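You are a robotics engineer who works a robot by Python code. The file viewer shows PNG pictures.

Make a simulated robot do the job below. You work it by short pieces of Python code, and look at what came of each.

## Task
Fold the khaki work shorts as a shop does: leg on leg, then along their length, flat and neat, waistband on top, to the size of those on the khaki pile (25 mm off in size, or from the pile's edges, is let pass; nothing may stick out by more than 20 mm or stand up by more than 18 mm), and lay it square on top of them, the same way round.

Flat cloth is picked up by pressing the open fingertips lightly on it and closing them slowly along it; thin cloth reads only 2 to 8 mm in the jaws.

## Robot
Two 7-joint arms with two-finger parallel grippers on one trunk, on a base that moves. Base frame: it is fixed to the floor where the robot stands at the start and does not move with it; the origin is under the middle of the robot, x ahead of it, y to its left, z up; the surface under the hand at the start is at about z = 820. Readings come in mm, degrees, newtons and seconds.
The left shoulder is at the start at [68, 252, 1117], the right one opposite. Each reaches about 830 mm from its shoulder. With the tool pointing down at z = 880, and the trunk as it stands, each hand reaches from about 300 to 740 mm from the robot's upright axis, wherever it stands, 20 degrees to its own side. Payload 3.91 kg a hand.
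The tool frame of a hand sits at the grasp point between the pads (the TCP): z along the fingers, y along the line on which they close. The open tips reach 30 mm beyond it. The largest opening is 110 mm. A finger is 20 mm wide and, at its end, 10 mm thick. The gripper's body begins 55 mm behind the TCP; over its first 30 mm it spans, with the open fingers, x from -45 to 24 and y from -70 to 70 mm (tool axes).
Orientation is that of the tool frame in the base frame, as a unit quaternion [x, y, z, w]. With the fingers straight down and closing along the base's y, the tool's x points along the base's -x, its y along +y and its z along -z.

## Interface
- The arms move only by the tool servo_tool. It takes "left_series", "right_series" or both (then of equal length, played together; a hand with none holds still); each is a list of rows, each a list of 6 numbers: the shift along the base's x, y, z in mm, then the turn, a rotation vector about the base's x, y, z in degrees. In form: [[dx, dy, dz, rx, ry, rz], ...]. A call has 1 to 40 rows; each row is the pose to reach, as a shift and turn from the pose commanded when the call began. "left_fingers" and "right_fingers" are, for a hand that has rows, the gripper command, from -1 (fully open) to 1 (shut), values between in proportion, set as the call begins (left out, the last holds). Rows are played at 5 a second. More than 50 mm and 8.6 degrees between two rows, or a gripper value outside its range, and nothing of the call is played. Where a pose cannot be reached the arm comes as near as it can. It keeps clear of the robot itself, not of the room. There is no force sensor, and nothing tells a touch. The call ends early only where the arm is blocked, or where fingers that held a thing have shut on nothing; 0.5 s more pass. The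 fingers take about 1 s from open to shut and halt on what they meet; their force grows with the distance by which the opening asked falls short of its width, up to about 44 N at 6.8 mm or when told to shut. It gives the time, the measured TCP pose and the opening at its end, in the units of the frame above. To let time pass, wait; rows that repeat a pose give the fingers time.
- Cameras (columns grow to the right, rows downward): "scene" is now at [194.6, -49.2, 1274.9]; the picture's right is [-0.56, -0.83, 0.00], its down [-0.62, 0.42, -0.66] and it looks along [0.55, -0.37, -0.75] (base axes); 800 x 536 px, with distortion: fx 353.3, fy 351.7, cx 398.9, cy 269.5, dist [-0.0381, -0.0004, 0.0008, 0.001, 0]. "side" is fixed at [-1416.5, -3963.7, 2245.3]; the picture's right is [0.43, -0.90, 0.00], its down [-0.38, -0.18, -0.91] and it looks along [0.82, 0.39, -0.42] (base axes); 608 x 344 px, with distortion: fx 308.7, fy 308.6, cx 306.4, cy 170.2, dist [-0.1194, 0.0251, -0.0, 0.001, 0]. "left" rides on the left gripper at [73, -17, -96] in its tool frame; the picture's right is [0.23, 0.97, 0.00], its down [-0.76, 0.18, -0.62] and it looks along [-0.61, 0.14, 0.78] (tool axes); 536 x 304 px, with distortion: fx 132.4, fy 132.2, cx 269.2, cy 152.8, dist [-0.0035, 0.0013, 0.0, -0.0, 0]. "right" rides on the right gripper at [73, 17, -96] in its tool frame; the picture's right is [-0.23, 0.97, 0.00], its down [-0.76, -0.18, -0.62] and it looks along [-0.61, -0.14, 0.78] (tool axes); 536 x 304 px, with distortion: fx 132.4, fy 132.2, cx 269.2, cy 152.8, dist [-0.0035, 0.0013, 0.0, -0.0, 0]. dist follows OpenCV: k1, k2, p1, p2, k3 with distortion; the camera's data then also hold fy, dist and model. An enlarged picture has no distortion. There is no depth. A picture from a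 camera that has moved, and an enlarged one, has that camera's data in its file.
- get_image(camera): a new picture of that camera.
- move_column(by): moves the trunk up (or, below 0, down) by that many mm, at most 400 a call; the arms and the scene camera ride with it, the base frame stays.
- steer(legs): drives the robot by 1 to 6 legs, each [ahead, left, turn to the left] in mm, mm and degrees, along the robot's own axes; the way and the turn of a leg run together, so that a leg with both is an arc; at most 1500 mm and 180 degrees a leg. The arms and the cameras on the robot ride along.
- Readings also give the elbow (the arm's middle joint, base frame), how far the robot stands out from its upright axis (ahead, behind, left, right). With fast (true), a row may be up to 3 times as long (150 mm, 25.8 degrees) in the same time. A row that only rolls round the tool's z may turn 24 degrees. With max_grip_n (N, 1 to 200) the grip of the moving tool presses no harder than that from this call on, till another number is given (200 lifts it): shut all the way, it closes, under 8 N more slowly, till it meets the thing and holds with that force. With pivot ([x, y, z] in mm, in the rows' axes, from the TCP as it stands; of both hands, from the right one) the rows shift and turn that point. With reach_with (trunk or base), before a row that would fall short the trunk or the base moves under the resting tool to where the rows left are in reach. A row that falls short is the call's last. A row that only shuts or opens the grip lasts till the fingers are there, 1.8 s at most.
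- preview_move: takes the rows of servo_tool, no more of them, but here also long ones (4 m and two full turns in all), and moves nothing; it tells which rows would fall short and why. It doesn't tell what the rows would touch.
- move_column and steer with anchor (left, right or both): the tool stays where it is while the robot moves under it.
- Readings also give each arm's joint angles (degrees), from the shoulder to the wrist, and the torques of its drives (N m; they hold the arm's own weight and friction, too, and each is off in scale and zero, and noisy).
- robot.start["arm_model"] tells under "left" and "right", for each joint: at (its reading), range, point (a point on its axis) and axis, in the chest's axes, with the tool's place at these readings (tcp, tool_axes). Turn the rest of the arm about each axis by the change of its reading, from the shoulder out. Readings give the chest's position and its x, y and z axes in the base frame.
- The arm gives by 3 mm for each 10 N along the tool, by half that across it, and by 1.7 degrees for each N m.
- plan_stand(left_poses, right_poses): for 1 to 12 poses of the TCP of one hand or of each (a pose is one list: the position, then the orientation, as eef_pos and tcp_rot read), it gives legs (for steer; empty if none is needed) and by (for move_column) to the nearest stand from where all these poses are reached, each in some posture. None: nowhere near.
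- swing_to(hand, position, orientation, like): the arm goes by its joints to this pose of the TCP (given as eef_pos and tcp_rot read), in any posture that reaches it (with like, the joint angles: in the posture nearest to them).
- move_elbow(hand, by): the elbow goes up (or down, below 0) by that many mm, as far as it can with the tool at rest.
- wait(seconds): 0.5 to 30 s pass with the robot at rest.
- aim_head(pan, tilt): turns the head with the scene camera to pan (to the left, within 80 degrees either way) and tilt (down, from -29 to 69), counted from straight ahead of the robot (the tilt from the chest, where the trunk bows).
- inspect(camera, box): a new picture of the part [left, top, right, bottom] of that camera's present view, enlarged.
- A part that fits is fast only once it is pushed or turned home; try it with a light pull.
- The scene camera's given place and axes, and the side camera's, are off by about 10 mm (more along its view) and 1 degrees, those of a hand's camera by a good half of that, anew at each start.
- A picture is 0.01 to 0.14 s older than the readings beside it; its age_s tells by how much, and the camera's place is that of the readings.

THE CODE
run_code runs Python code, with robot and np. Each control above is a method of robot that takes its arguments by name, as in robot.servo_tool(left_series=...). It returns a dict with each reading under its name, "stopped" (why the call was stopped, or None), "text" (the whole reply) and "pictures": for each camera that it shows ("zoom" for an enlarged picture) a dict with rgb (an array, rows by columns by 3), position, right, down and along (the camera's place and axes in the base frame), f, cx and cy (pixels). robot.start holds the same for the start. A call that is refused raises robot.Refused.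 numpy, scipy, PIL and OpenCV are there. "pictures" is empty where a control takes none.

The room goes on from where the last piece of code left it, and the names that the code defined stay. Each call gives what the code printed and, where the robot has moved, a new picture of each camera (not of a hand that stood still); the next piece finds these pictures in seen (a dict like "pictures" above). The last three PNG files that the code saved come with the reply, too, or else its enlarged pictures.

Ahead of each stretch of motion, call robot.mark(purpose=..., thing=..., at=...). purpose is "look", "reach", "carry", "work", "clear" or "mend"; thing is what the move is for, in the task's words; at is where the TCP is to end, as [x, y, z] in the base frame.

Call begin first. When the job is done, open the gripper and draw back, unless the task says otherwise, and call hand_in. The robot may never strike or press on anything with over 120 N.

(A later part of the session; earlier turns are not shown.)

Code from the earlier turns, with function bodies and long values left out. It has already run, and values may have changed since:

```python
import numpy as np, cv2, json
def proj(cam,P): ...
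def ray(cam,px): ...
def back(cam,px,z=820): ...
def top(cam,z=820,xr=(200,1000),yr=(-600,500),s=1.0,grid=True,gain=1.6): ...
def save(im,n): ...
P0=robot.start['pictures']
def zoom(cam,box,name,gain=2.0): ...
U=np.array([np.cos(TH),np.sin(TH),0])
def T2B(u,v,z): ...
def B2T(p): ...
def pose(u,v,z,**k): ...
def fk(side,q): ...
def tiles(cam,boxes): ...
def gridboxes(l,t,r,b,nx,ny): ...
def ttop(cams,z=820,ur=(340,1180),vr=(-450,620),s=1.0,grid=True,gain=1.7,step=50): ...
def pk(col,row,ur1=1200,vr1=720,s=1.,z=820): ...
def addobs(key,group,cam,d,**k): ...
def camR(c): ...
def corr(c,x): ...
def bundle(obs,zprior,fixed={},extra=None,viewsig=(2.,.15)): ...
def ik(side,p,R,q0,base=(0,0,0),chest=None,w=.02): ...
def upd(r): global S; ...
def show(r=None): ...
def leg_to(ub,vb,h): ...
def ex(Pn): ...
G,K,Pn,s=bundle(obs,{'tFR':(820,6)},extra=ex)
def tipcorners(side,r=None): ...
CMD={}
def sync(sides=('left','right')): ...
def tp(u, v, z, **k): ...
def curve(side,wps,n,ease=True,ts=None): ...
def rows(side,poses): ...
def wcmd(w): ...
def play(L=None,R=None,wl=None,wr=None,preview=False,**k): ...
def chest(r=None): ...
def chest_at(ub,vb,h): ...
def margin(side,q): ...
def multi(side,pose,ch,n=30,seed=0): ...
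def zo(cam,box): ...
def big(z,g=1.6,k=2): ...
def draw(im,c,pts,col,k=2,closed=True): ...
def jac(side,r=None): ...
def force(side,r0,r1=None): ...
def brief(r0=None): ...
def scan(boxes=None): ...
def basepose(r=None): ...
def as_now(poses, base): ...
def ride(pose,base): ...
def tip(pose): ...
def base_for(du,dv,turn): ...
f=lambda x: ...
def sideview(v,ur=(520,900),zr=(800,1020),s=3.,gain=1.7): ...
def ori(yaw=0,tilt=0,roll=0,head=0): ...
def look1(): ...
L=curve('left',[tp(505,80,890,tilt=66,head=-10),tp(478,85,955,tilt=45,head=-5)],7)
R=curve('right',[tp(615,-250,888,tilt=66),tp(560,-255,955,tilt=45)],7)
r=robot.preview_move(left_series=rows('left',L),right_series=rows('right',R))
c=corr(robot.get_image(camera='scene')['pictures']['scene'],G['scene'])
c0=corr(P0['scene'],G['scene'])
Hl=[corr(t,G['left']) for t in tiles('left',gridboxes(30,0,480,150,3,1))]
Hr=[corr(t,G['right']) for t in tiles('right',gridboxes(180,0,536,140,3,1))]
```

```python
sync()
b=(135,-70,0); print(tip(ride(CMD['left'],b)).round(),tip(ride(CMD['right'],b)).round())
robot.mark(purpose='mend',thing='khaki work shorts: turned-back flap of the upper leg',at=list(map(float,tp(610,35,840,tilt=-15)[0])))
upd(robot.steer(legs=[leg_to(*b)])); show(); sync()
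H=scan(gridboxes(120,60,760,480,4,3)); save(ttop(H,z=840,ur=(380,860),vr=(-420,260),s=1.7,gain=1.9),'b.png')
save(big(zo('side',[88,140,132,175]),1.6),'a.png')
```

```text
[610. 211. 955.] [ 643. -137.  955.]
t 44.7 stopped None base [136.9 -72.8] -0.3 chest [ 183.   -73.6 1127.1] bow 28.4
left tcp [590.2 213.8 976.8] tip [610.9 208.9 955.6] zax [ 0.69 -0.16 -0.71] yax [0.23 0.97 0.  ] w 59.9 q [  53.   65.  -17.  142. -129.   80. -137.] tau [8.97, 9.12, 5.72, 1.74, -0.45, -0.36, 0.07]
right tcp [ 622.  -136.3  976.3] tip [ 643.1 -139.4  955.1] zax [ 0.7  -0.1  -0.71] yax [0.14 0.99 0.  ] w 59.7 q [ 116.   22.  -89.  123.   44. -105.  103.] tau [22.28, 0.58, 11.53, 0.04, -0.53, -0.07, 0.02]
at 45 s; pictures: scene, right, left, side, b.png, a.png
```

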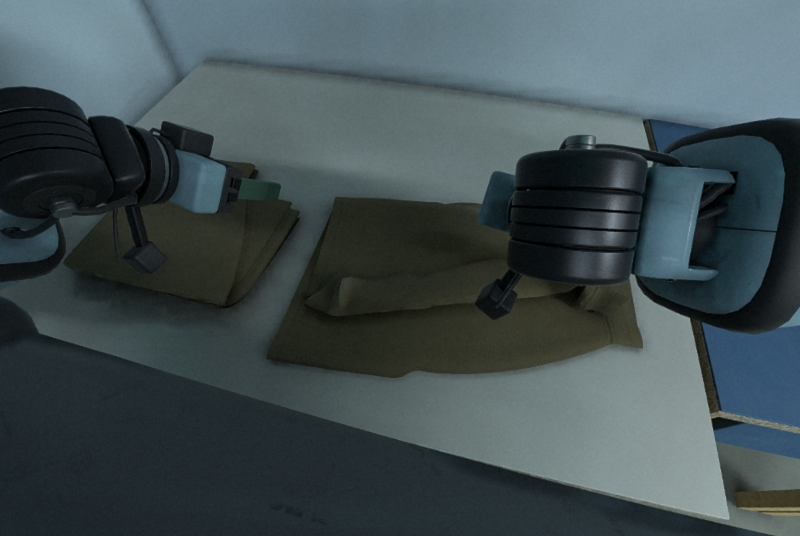

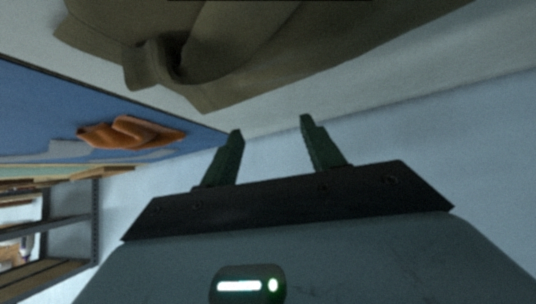

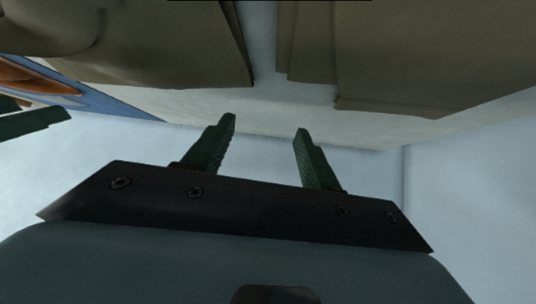

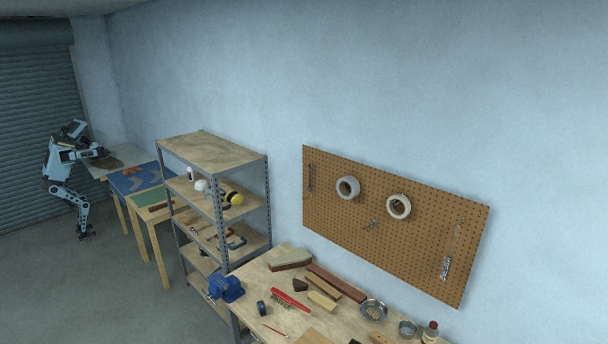

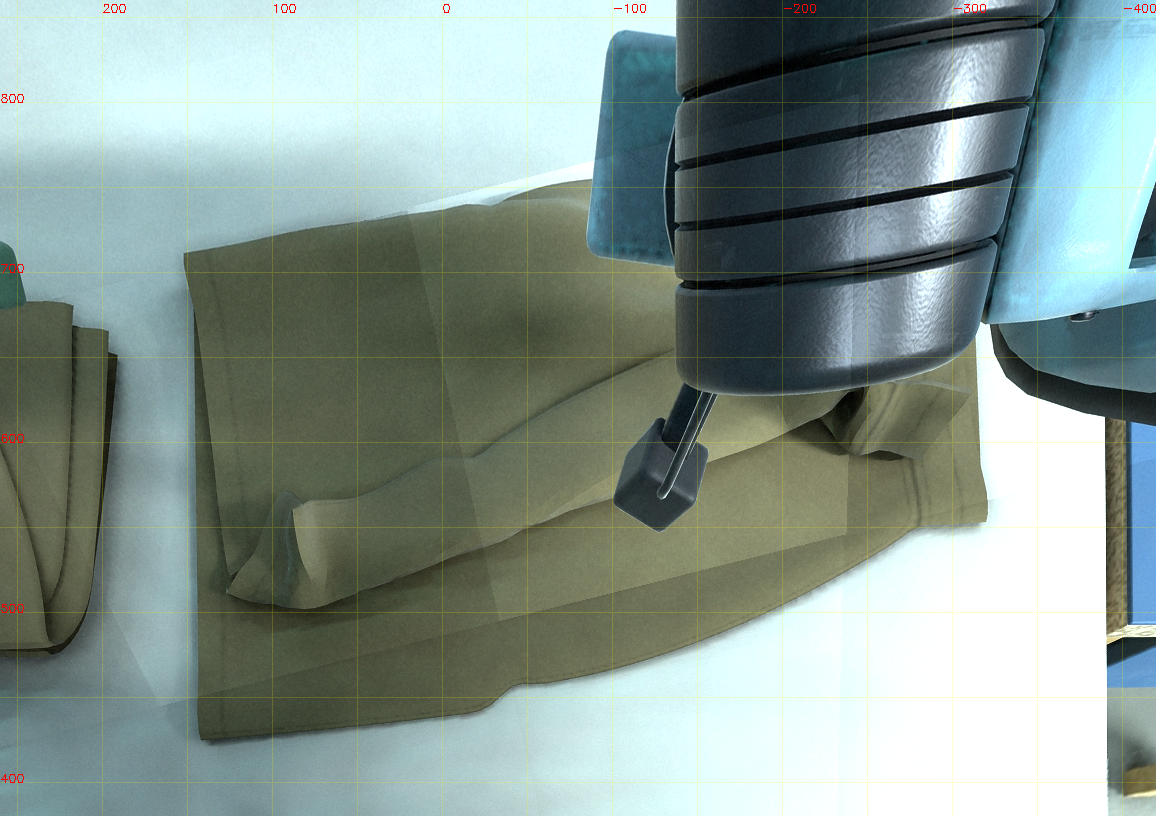

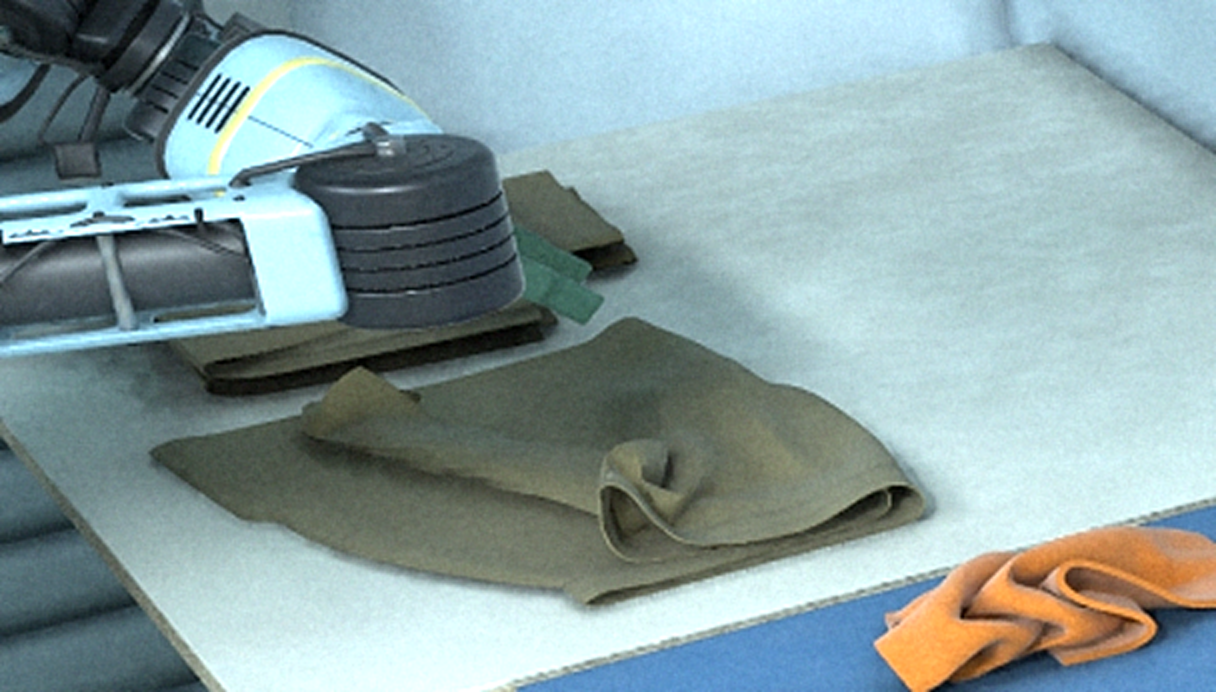

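```python
L=curve('left',[tp(630,90,920,tilt=15,yaw=10),tp(615,45,880,yaw=18),tp(613,45,842,yaw=18)],11)
R=curve('right',[tp(680,-152,925,tilt=15,yaw=6),tp(689,-158,885,yaw=12),tp(689,-158,847,yaw=12)],11)
r=robot.preview_move(left_series=rows('left',L+[tp(560,40,841,yaw=18),tp(500,38,848,yaw=18),tp(440,38,860,yaw=18)]),right_series=rows('right',R+[tp(630,-160,844,yaw=12),tp(570,-163,848,yaw=12),tp(500,-165,860,yaw=12)])); print(r['text'])
def look2(box=[120,0,420,170],g=1.9):
    save(big(zo('side',[88,140,132,175]),1.6),'a.png')
    save(big(zo('scene',[240,170,680,400]),2.0,1.4),'b.png')
    save(np.vstack([big(zo(s,box),g,k=1.5) for s in ('left','right')]),'c.png')
if r['text'].startswith('every'):
    play(L,R,wl=75,wr=75); show(); look2()
```

```text
every row is in reach
t 48.1 stopped None base [137.1 -72.5] -0.3 chest [ 183.8  -72.6 1127.5] bow 28.4
left tcp [613.5  45.1 871.8] tip [613.6  45.  841.8] zax [ 0. -0. -1.] yax [-0.31  0.95 -0.  ] w 75.1 q [  97.   31.  -73.  106. -106.  100.  -91.] tau [17.96, 1.3, 7.03, 1.8, 0.16, 0.27, 0.1]
right tcp [ 689.8 -157.2  877.4] tip [ 689.7 -157.3  847.4] zax [-0. -0. -1.] yax [-0.21  0.98 -0.  ] w 74.5 q [108.  20. -83.  83.  80. -92.  49.] tau [27.24, 0.29, 12.33, 1.08, -0.03, 0.02, -0.02]
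at 48 s; pictures: scene, right, left, side, a.png, b.png, c.png
```

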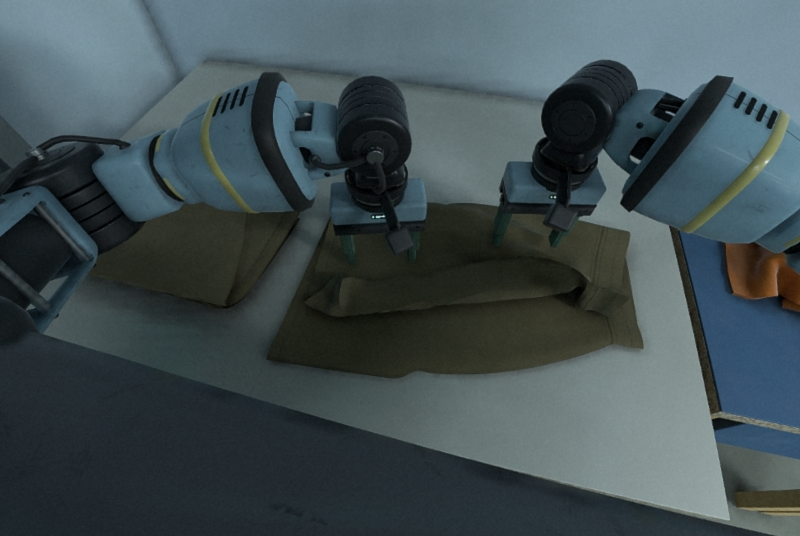

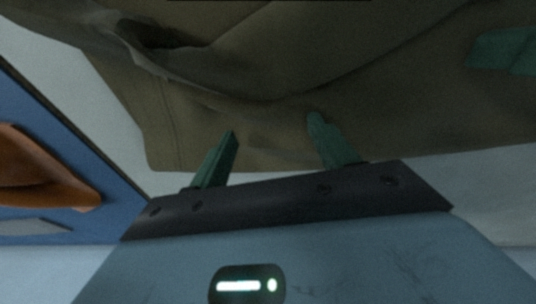

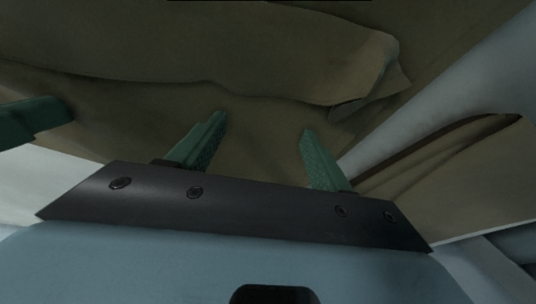

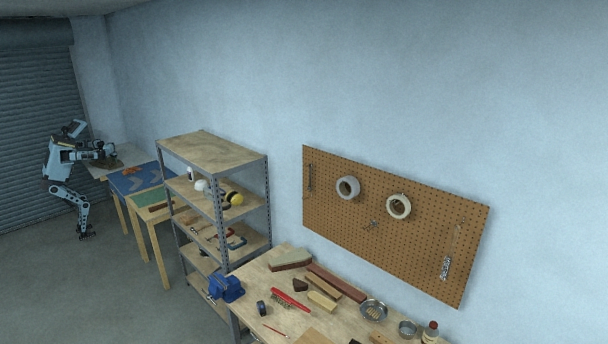

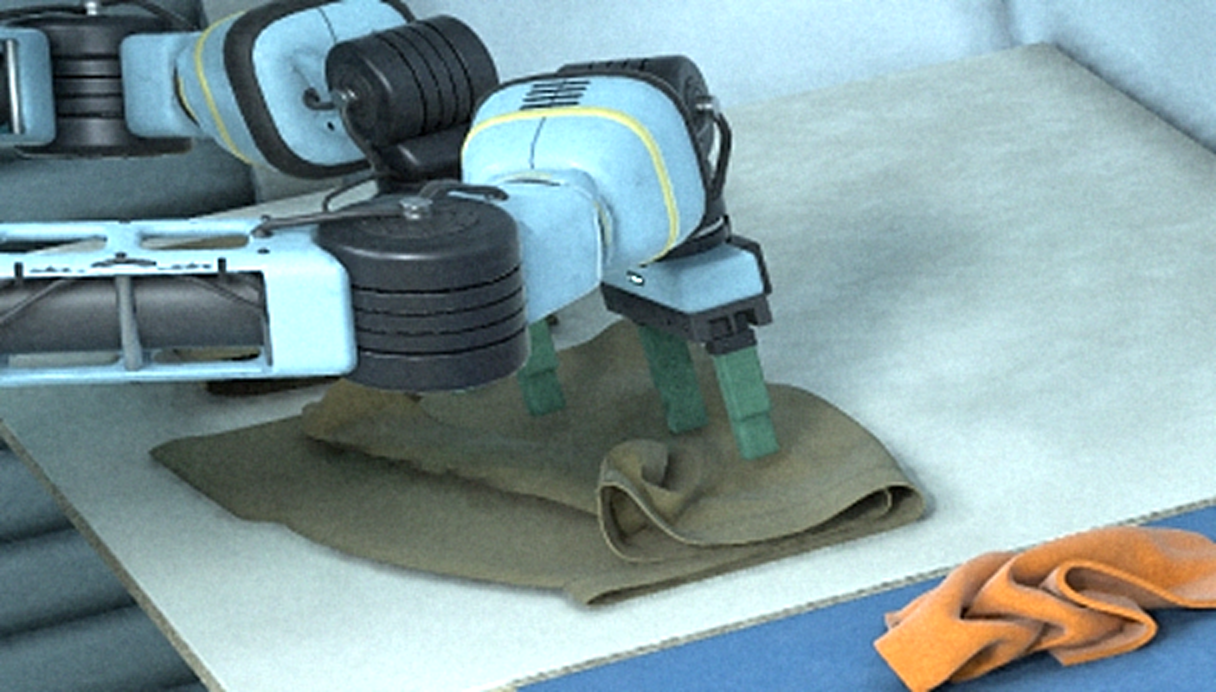

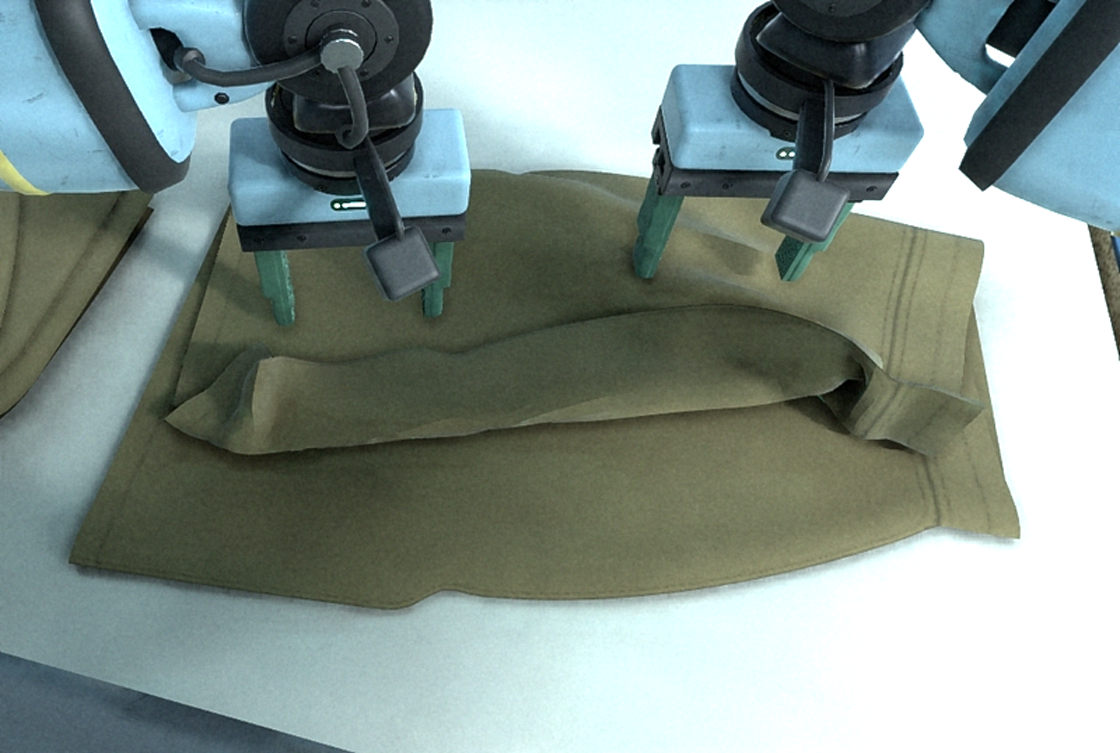

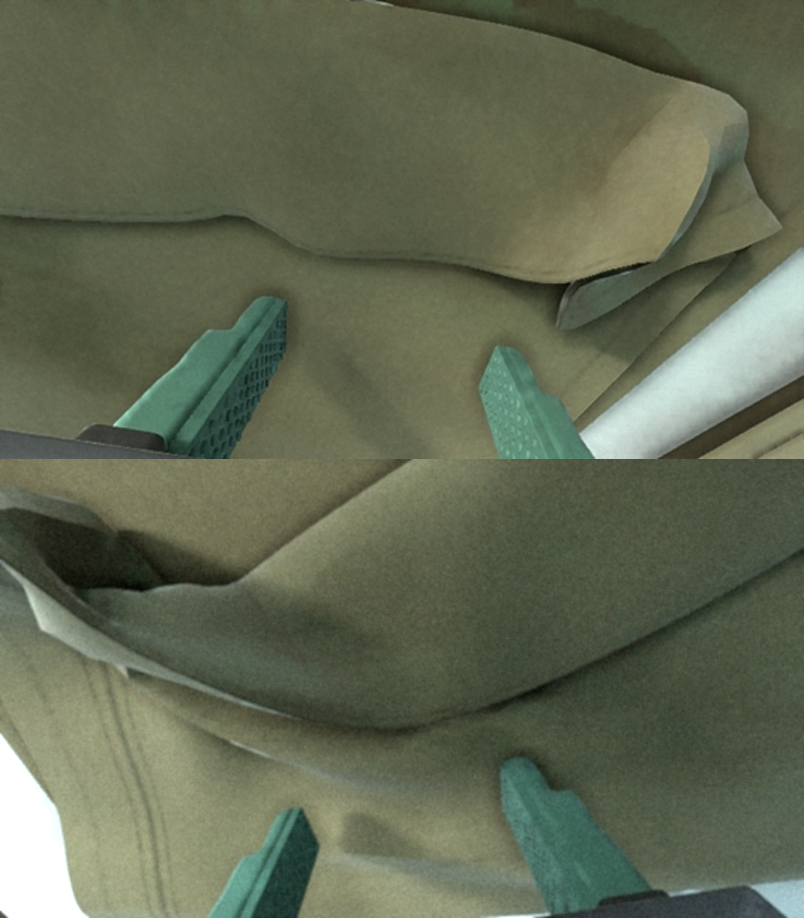

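```python
L=curve('left',[tp(600,45,837,yaw=18),tp(570,45,837,yaw=18),tp(535,44,841,yaw=18)],7)
R=curve('right',[tp(676,-159,842,yaw=12),tp(645,-162,842,yaw=12),tp(608,-166,845,yaw=12)],7)
play(L,R); show(); look2()
```

```text
t 50.1 stopped None base [137.1 -72.5] -0.3 chest [ 183.9  -72.6 1127.2] bow 28.4
left tcp [535.1  44.3 871.1] tip [535.2  44.3 841.1] zax [ 0. -0. -1.] yax [-0.31  0.95 -0.  ] w 75.1 q [  97.   35.  -77.  122. -105.   99.  -78.] tau [14.68, 1.83, 6.59, 2.45, 0.2, 0.28, 0.09]
right tcp [ 609.  -165.4  875.4] tip [ 609.  -165.5  845.4] zax [ 0. -0. -1.] yax [-0.21  0.98 -0.  ] w 74.5 q [106.  28. -84. 104.  80. -93.  63.] tau [23.04, 0.3, 12.12, 0.94, 0.08, -0.12, -0.06]
at 50 s; pictures: scene, right, left, side, a.png, b.png, c.png
```

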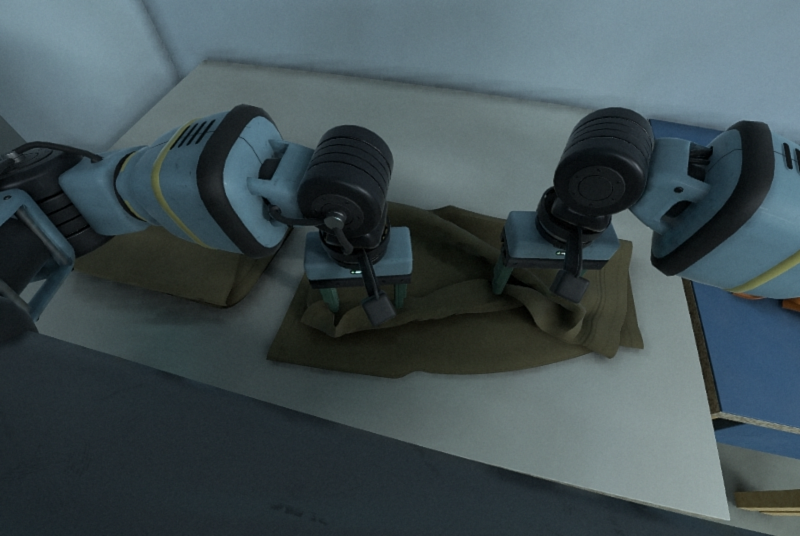

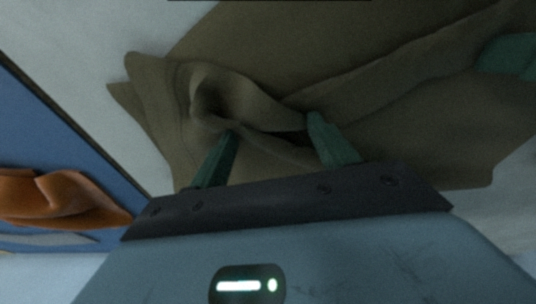

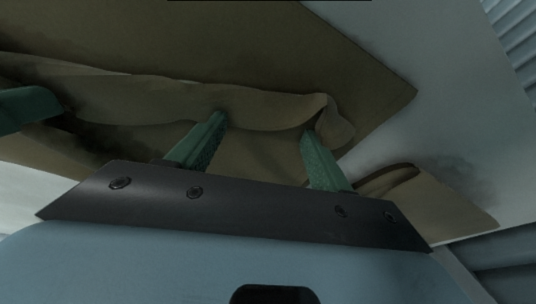

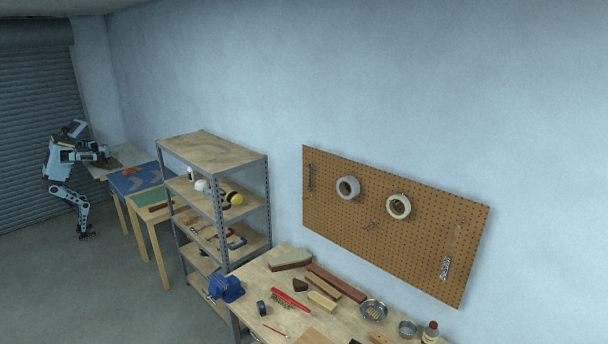

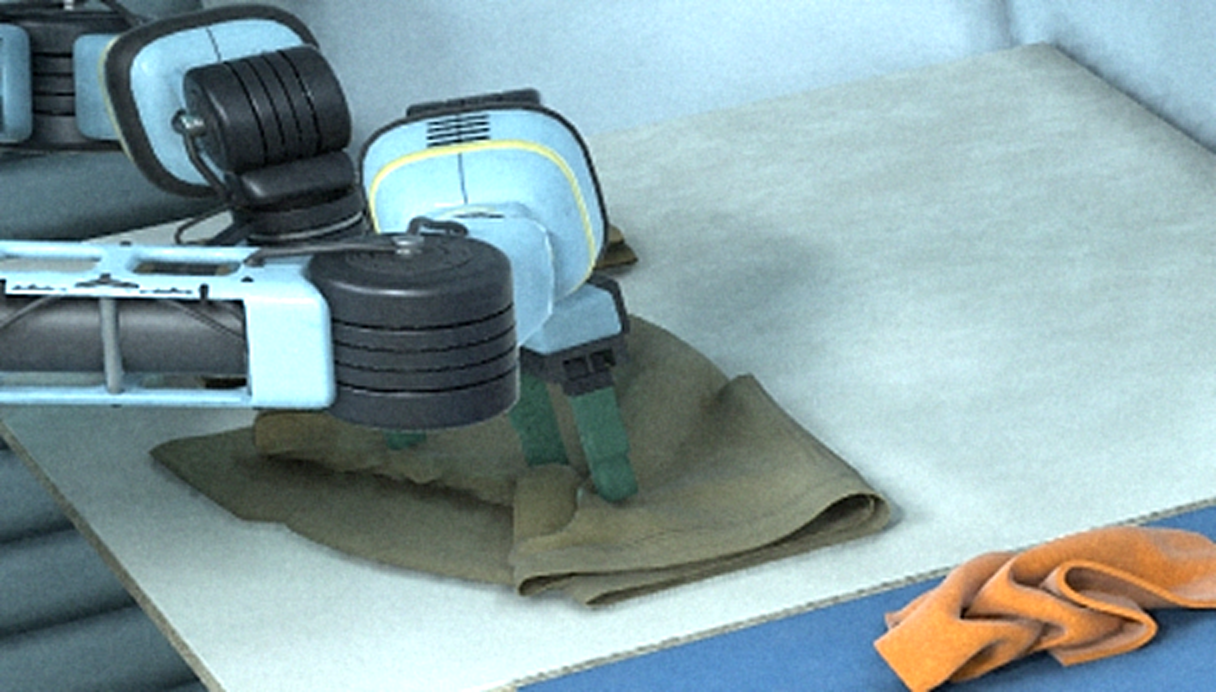

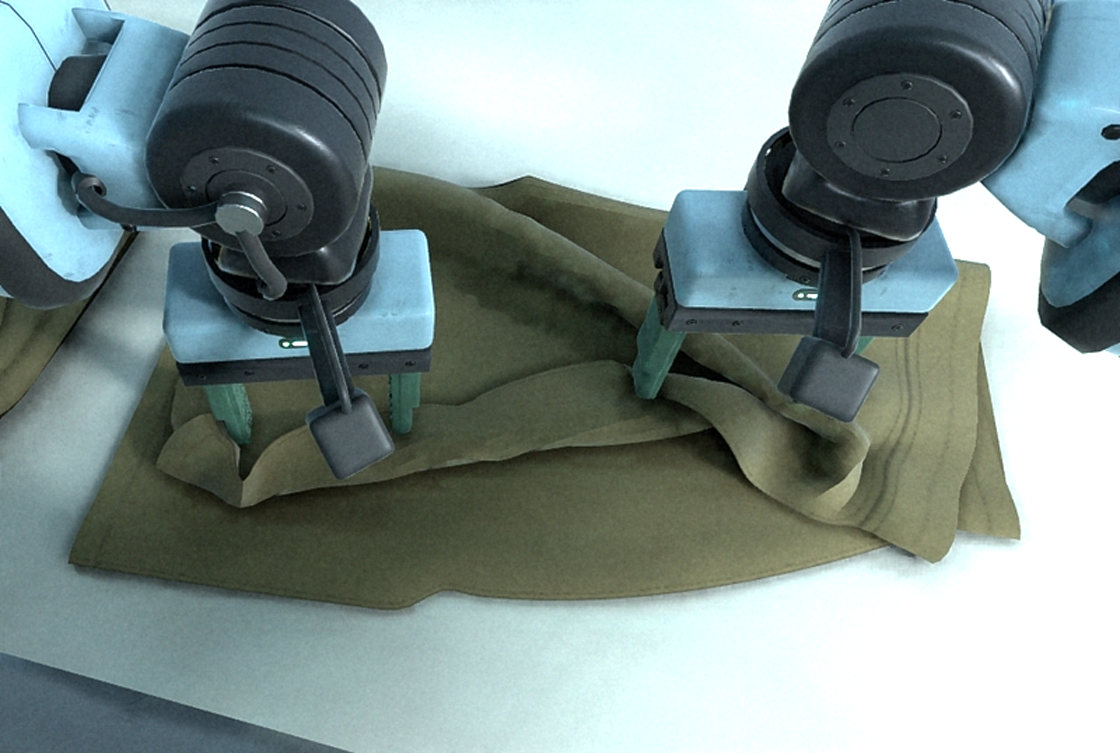

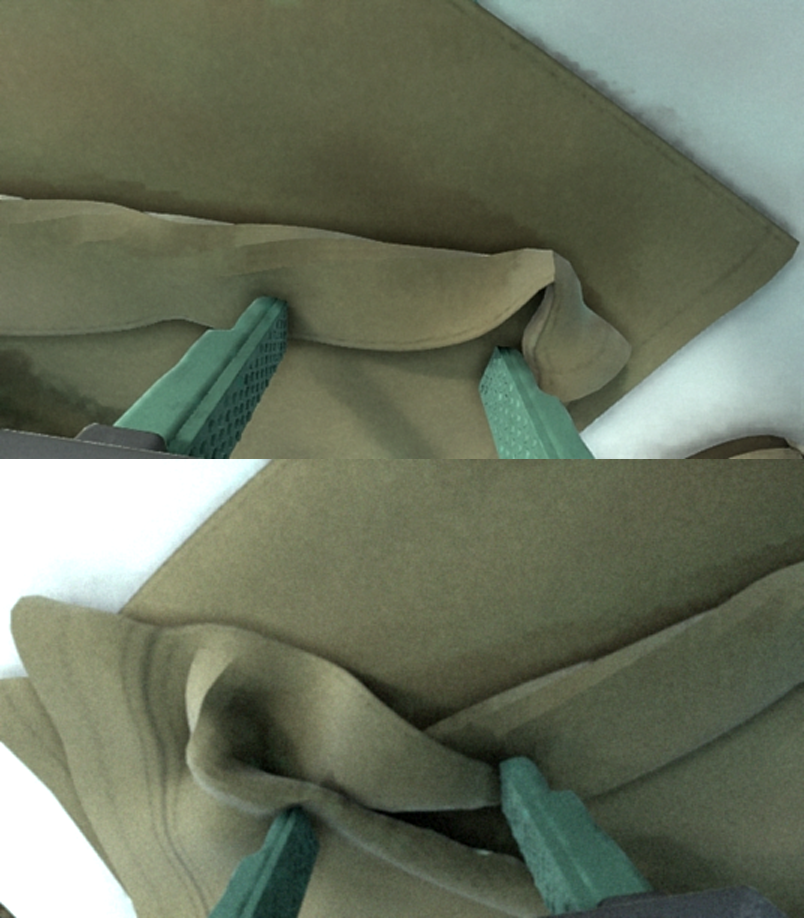

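```python
L=curve('left',[tp(505,46,848,yaw=16),tp(470,52,855,yaw=12),tp(435,58,860,yaw=8),tp(420,62,905,yaw=5)],9)
R=curve('right',[tp(612,-168,875,yaw=12),tp(640,-215,935,yaw=6)],9)
r=robot.preview_move(left_series=rows('left',L),right_series=rows('right',R)); print(r['text'])
if r['text'].startswith('every'):
    play(L,R); show(); look2()
```

```text
left hand would fall short: row 8, 9 (row 8: joint 4 at its end (1 is at the shoulder); short by 19.0 mm and 1.0 degrees; the last pose is in reach with the trunk moved by 50.0 mm; with reach_with the robot looks for a place from which the rows are in reach)
at 50 s; pictures: scene, side
```

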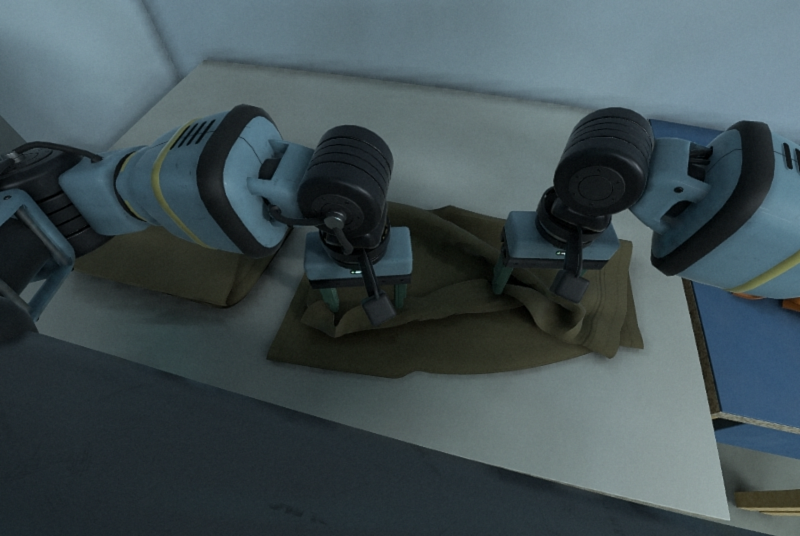

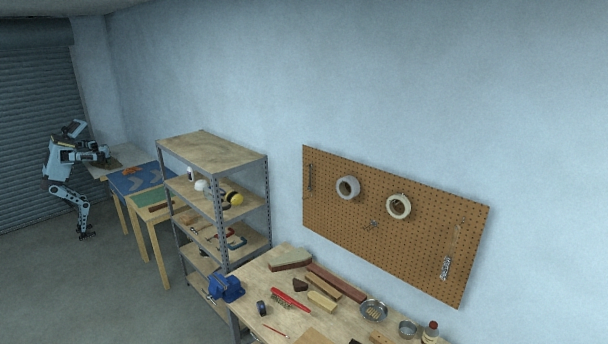

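```python
L=curve('left',[tp(505,46,849,yaw=16,tilt=-5),tp(462,54,858,yaw=12,tilt=-14)],7)
R=curve('right',[tp(612,-168,875,yaw=12),tp(640,-215,935,yaw=6)],7)
r=robot.preview_move(left_series=rows('left',L),right_series=rows('right',R)); print(r['text'])
if r['text'].startswith('every'):
    play(L,R); show(); look2()
```

```text
every row is in reach
t 52.0 stopped None base [137.1 -72.5] -0.3 chest [ 183.7  -72.6 1127.5] bow 28.4
left tcp [469.   54.  887.5] tip [461.8  53.9 858.4] zax [-0.24 -0.   -0.97] yax [-0.2   0.98  0.05] w 75.1 q [ 99.  38. -78. 127. -88.  99. -78.] tau [14.8, 1.01, 6.4, 1.59, 0.54, 0.32, 0.08]
right tcp [ 640.4 -214.2  965.5] tip [ 640.4 -214.1  935.5] zax [ 0.  0. -1.] yax [-0.1   0.99  0.  ] w 74.5 q [ 114.   33.  -77.  101.   88. -100.   61.] tau [25.71, 0.56, 12.72, 0.78, -0.02, -0.03, -0.01]
at 52 s; pictures: scene, right, left, side, a.png, b.png, c.png
```

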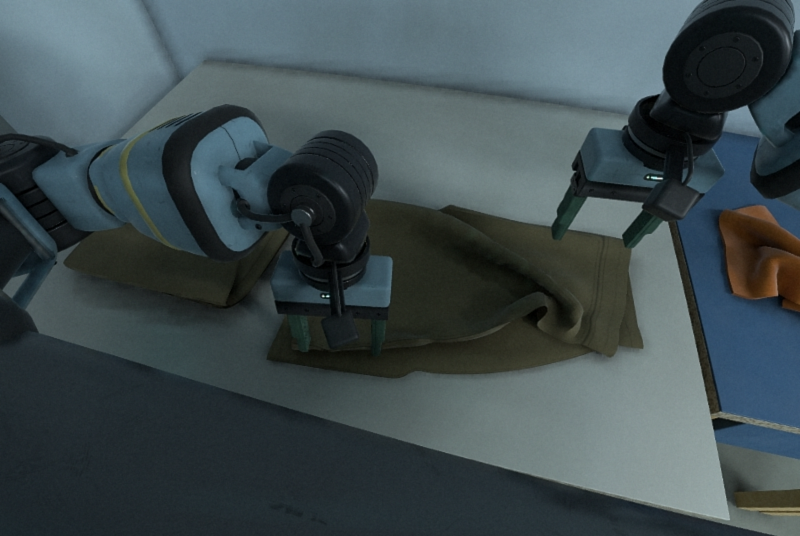

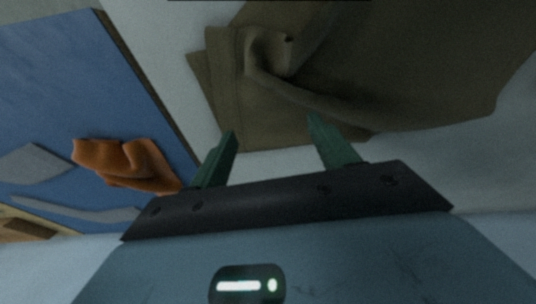

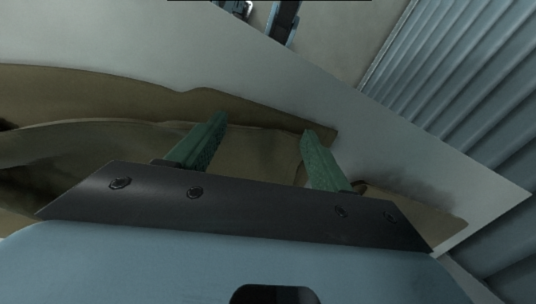

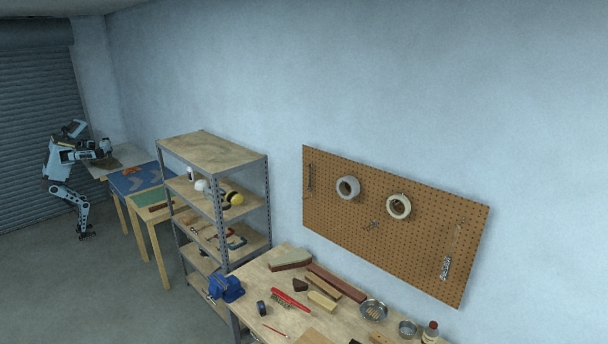

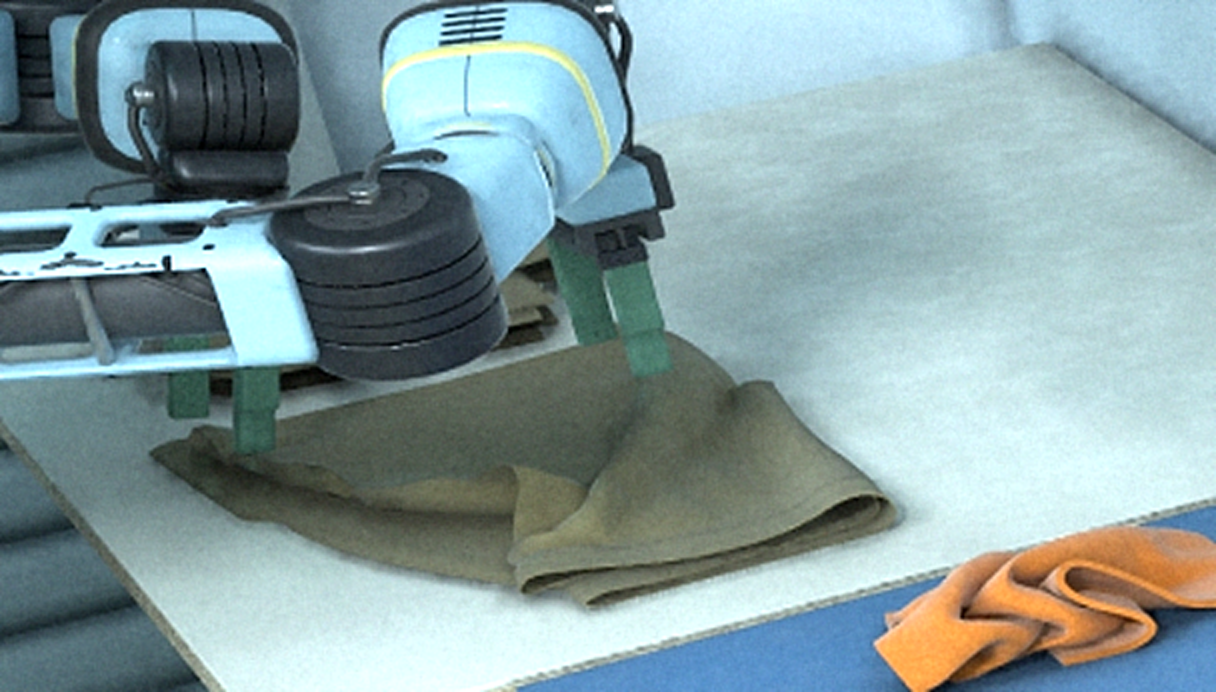

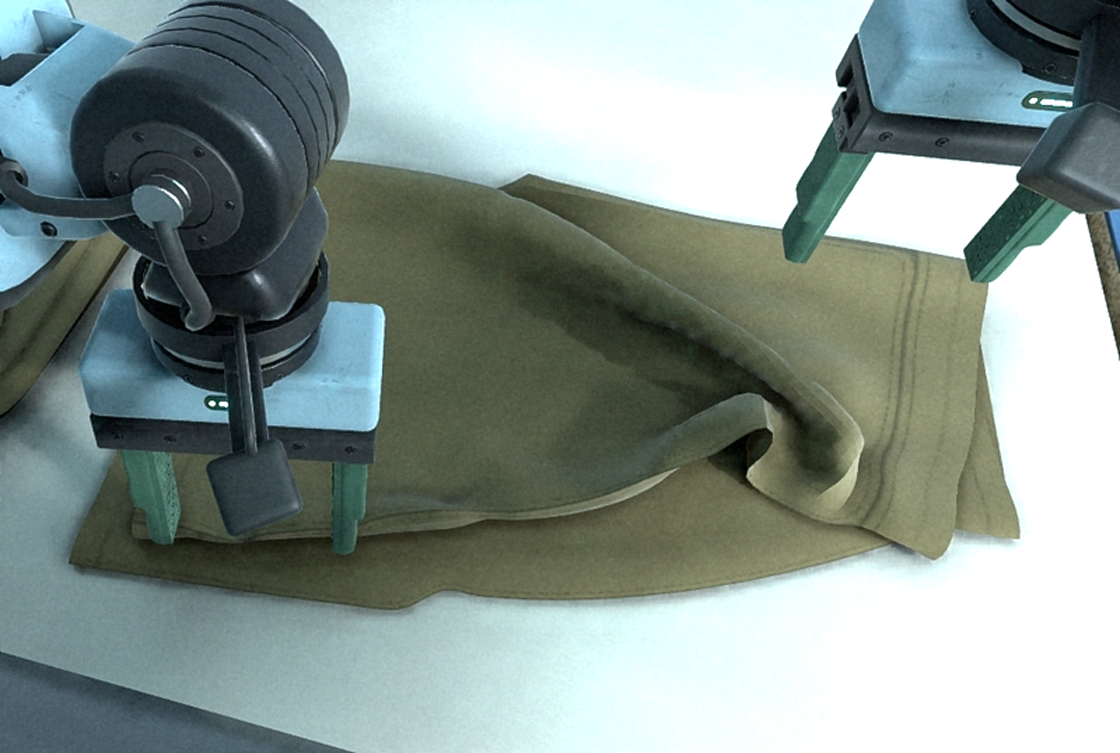

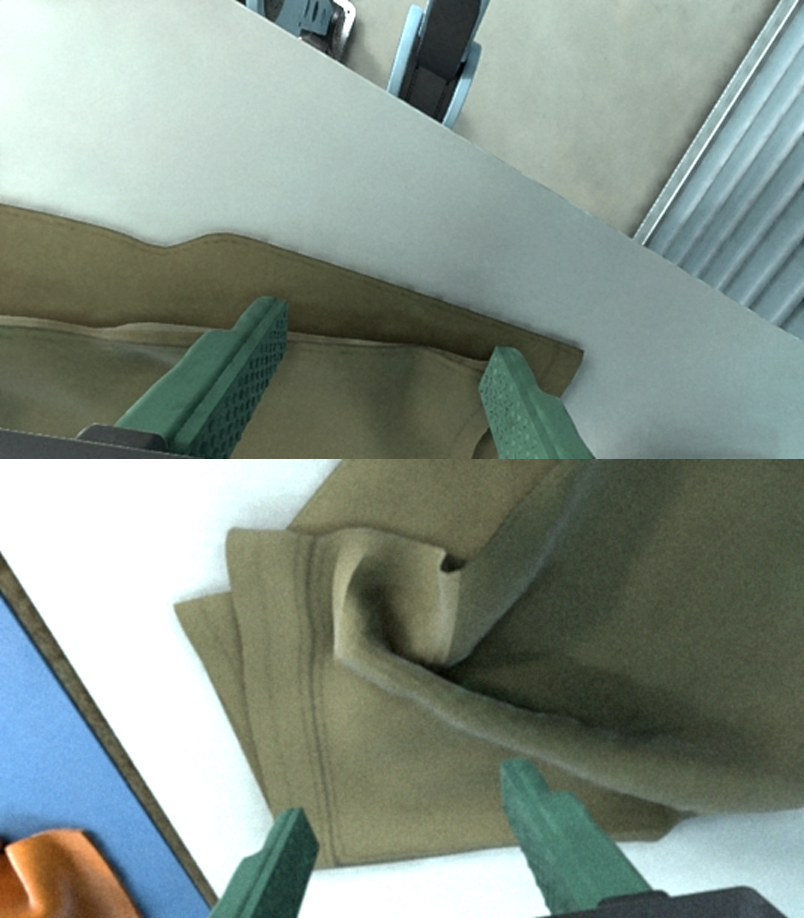

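```python
H=scan(gridboxes(200,160,700,420,3,2)); save(ttop(H,z=836,ur=(380,800),vr=(-380,220),s=2,gain=2.0),'a.png')
save(np.hstack([big(zo('scene',[255,290,375,390]),2.2,.9),big(zo('scene',[520,275,660,375]),2.0,.9)]),'b.png')
save(np.vstack([big(zo('left',[230,80,370,170]),2,1.5),big(zo('right',[170,0,330,120]),1.8,1.5)]),'c.png')
```

```text
at 52 s; pictures: a.png, b.png, c.png
```

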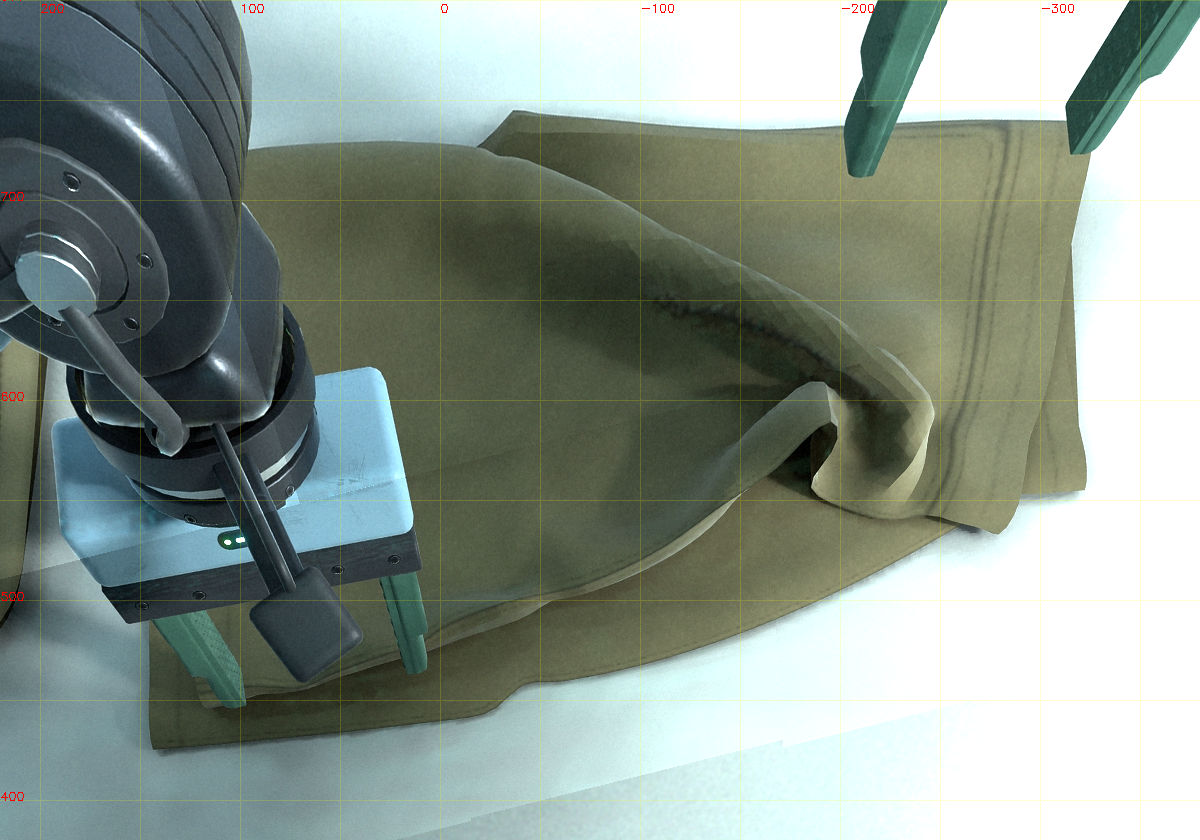

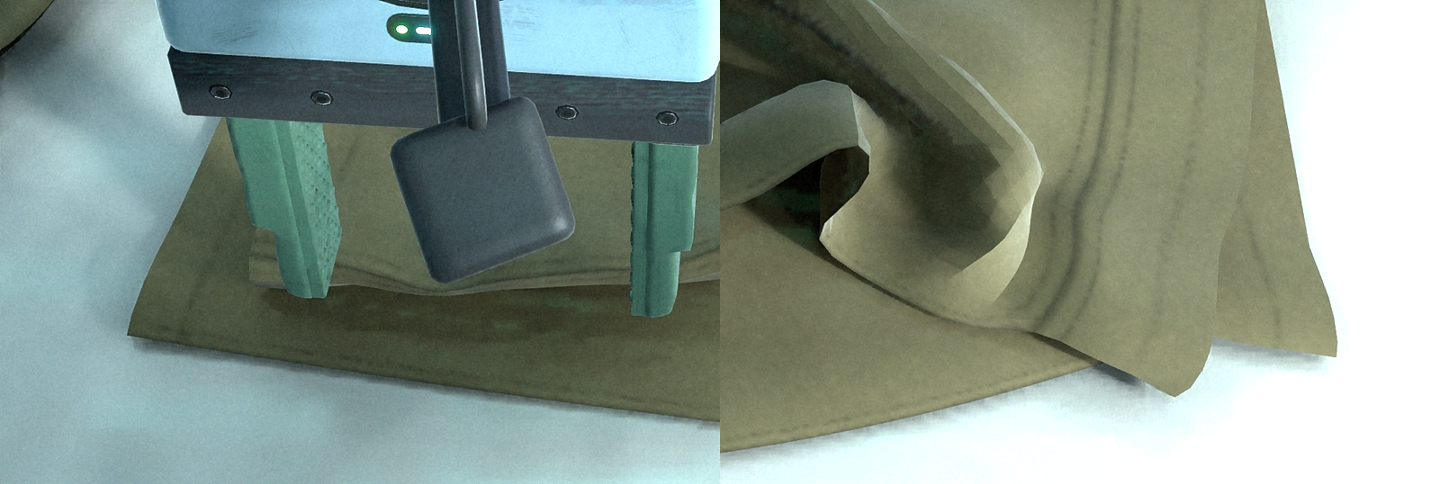

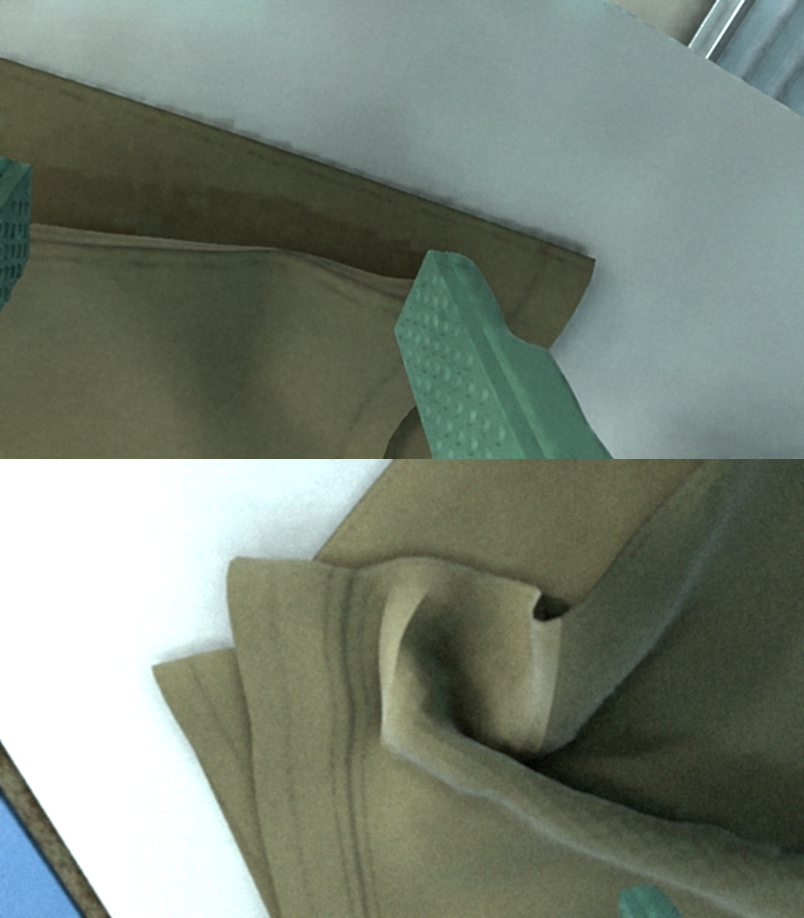

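```python
save(sideview(-290,ur=(480,800),zr=(800,920),s=3.5),'a.png')
save(sideview(100,ur=(380,620),zr=(790,900),s=4.5,gain=2.2),'b.png')
```

```text
at 52 s; pictures: a.png, b.png
```

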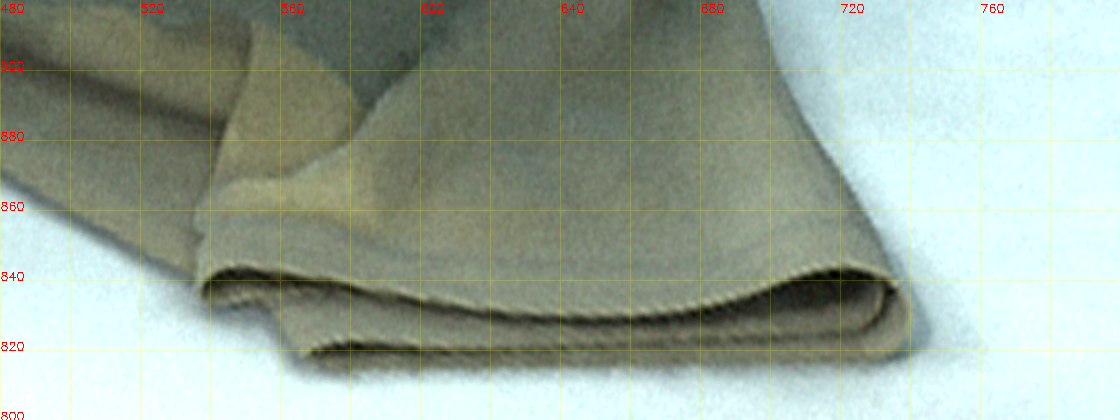

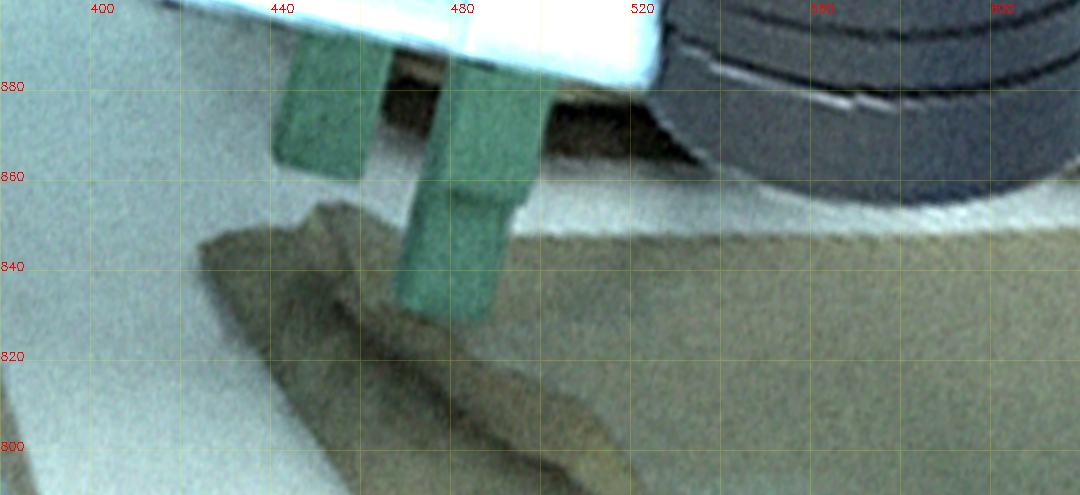

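```python
def edge(u,v,z,w,tilt,head=0,yaw=90):
    # pose with the tip edge of the lower pad at (u,v,z) for the opening w
    R=ori(tilt=tilt,yaw=yaw,head=head); M=R.as_matrix(); y=M[:,1]*np.sign(M[2,1]) if abs(M[2,1])>1e-3 else M[:,1]*np.sign(M[:,1]@U)
    return (T2B(u,v,z)+y*w/2-30*M[:,2],R)
def pv(L=None,R=None,base=None):
    if base is not None:
        L=as_now(L,base) if L else None; R=as_now(R,base) if R else None
    a={}
    if L: a['left_series']=rows('left',L)
    if R: a['right_series']=rows('right',R)
    return robot.preview_move(**a)['text']
for b in ((-30,-170,5),(-50,-130,0),(-10,-200,8)):
    Lw=[edge(425,98,860,35,50),edge(440,98,841,35,50),edge(466,98,841,35,50),edge(470,135,890,3,50),edge(690,135,1050,3,30),edge(445,135,838,3,55),edge(415,135,860,30,55)]
    Rw=[edge(510,-272,850,35,45),edge(525,-272,830,35,45),edge(550,-272,830,35,45),edge(580,-312,880,3,45),edge(720,-312,980,3,30),edge(570,-312,838,3,55),edge(540,-312,860,30,55)]
    print(b,pv(Lw,Rw,b))
```

```text
(-30, -170, 5) left hand would fall short: row 6, 7 (row 6: joint 5 at its end (1 is at the shoulder); short by 29.0 mm and 2.0 degrees; another posture of the arm reaches the last pose; with reach_with the robot looks for a place from which the rows are in reach)
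(-50, -130, 0) left hand would fall short: row 6, 7 (row 6: joint 5 at its end (1 is at the shoulder); short by 36.0 mm and 3.0 degrees; another posture of the arm reaches the last pose; with reach_with the robot looks for a place from which the rows are in reach)
(-10, -200, 8) every row is in reach
at 52 s; pictures: scene, side
```

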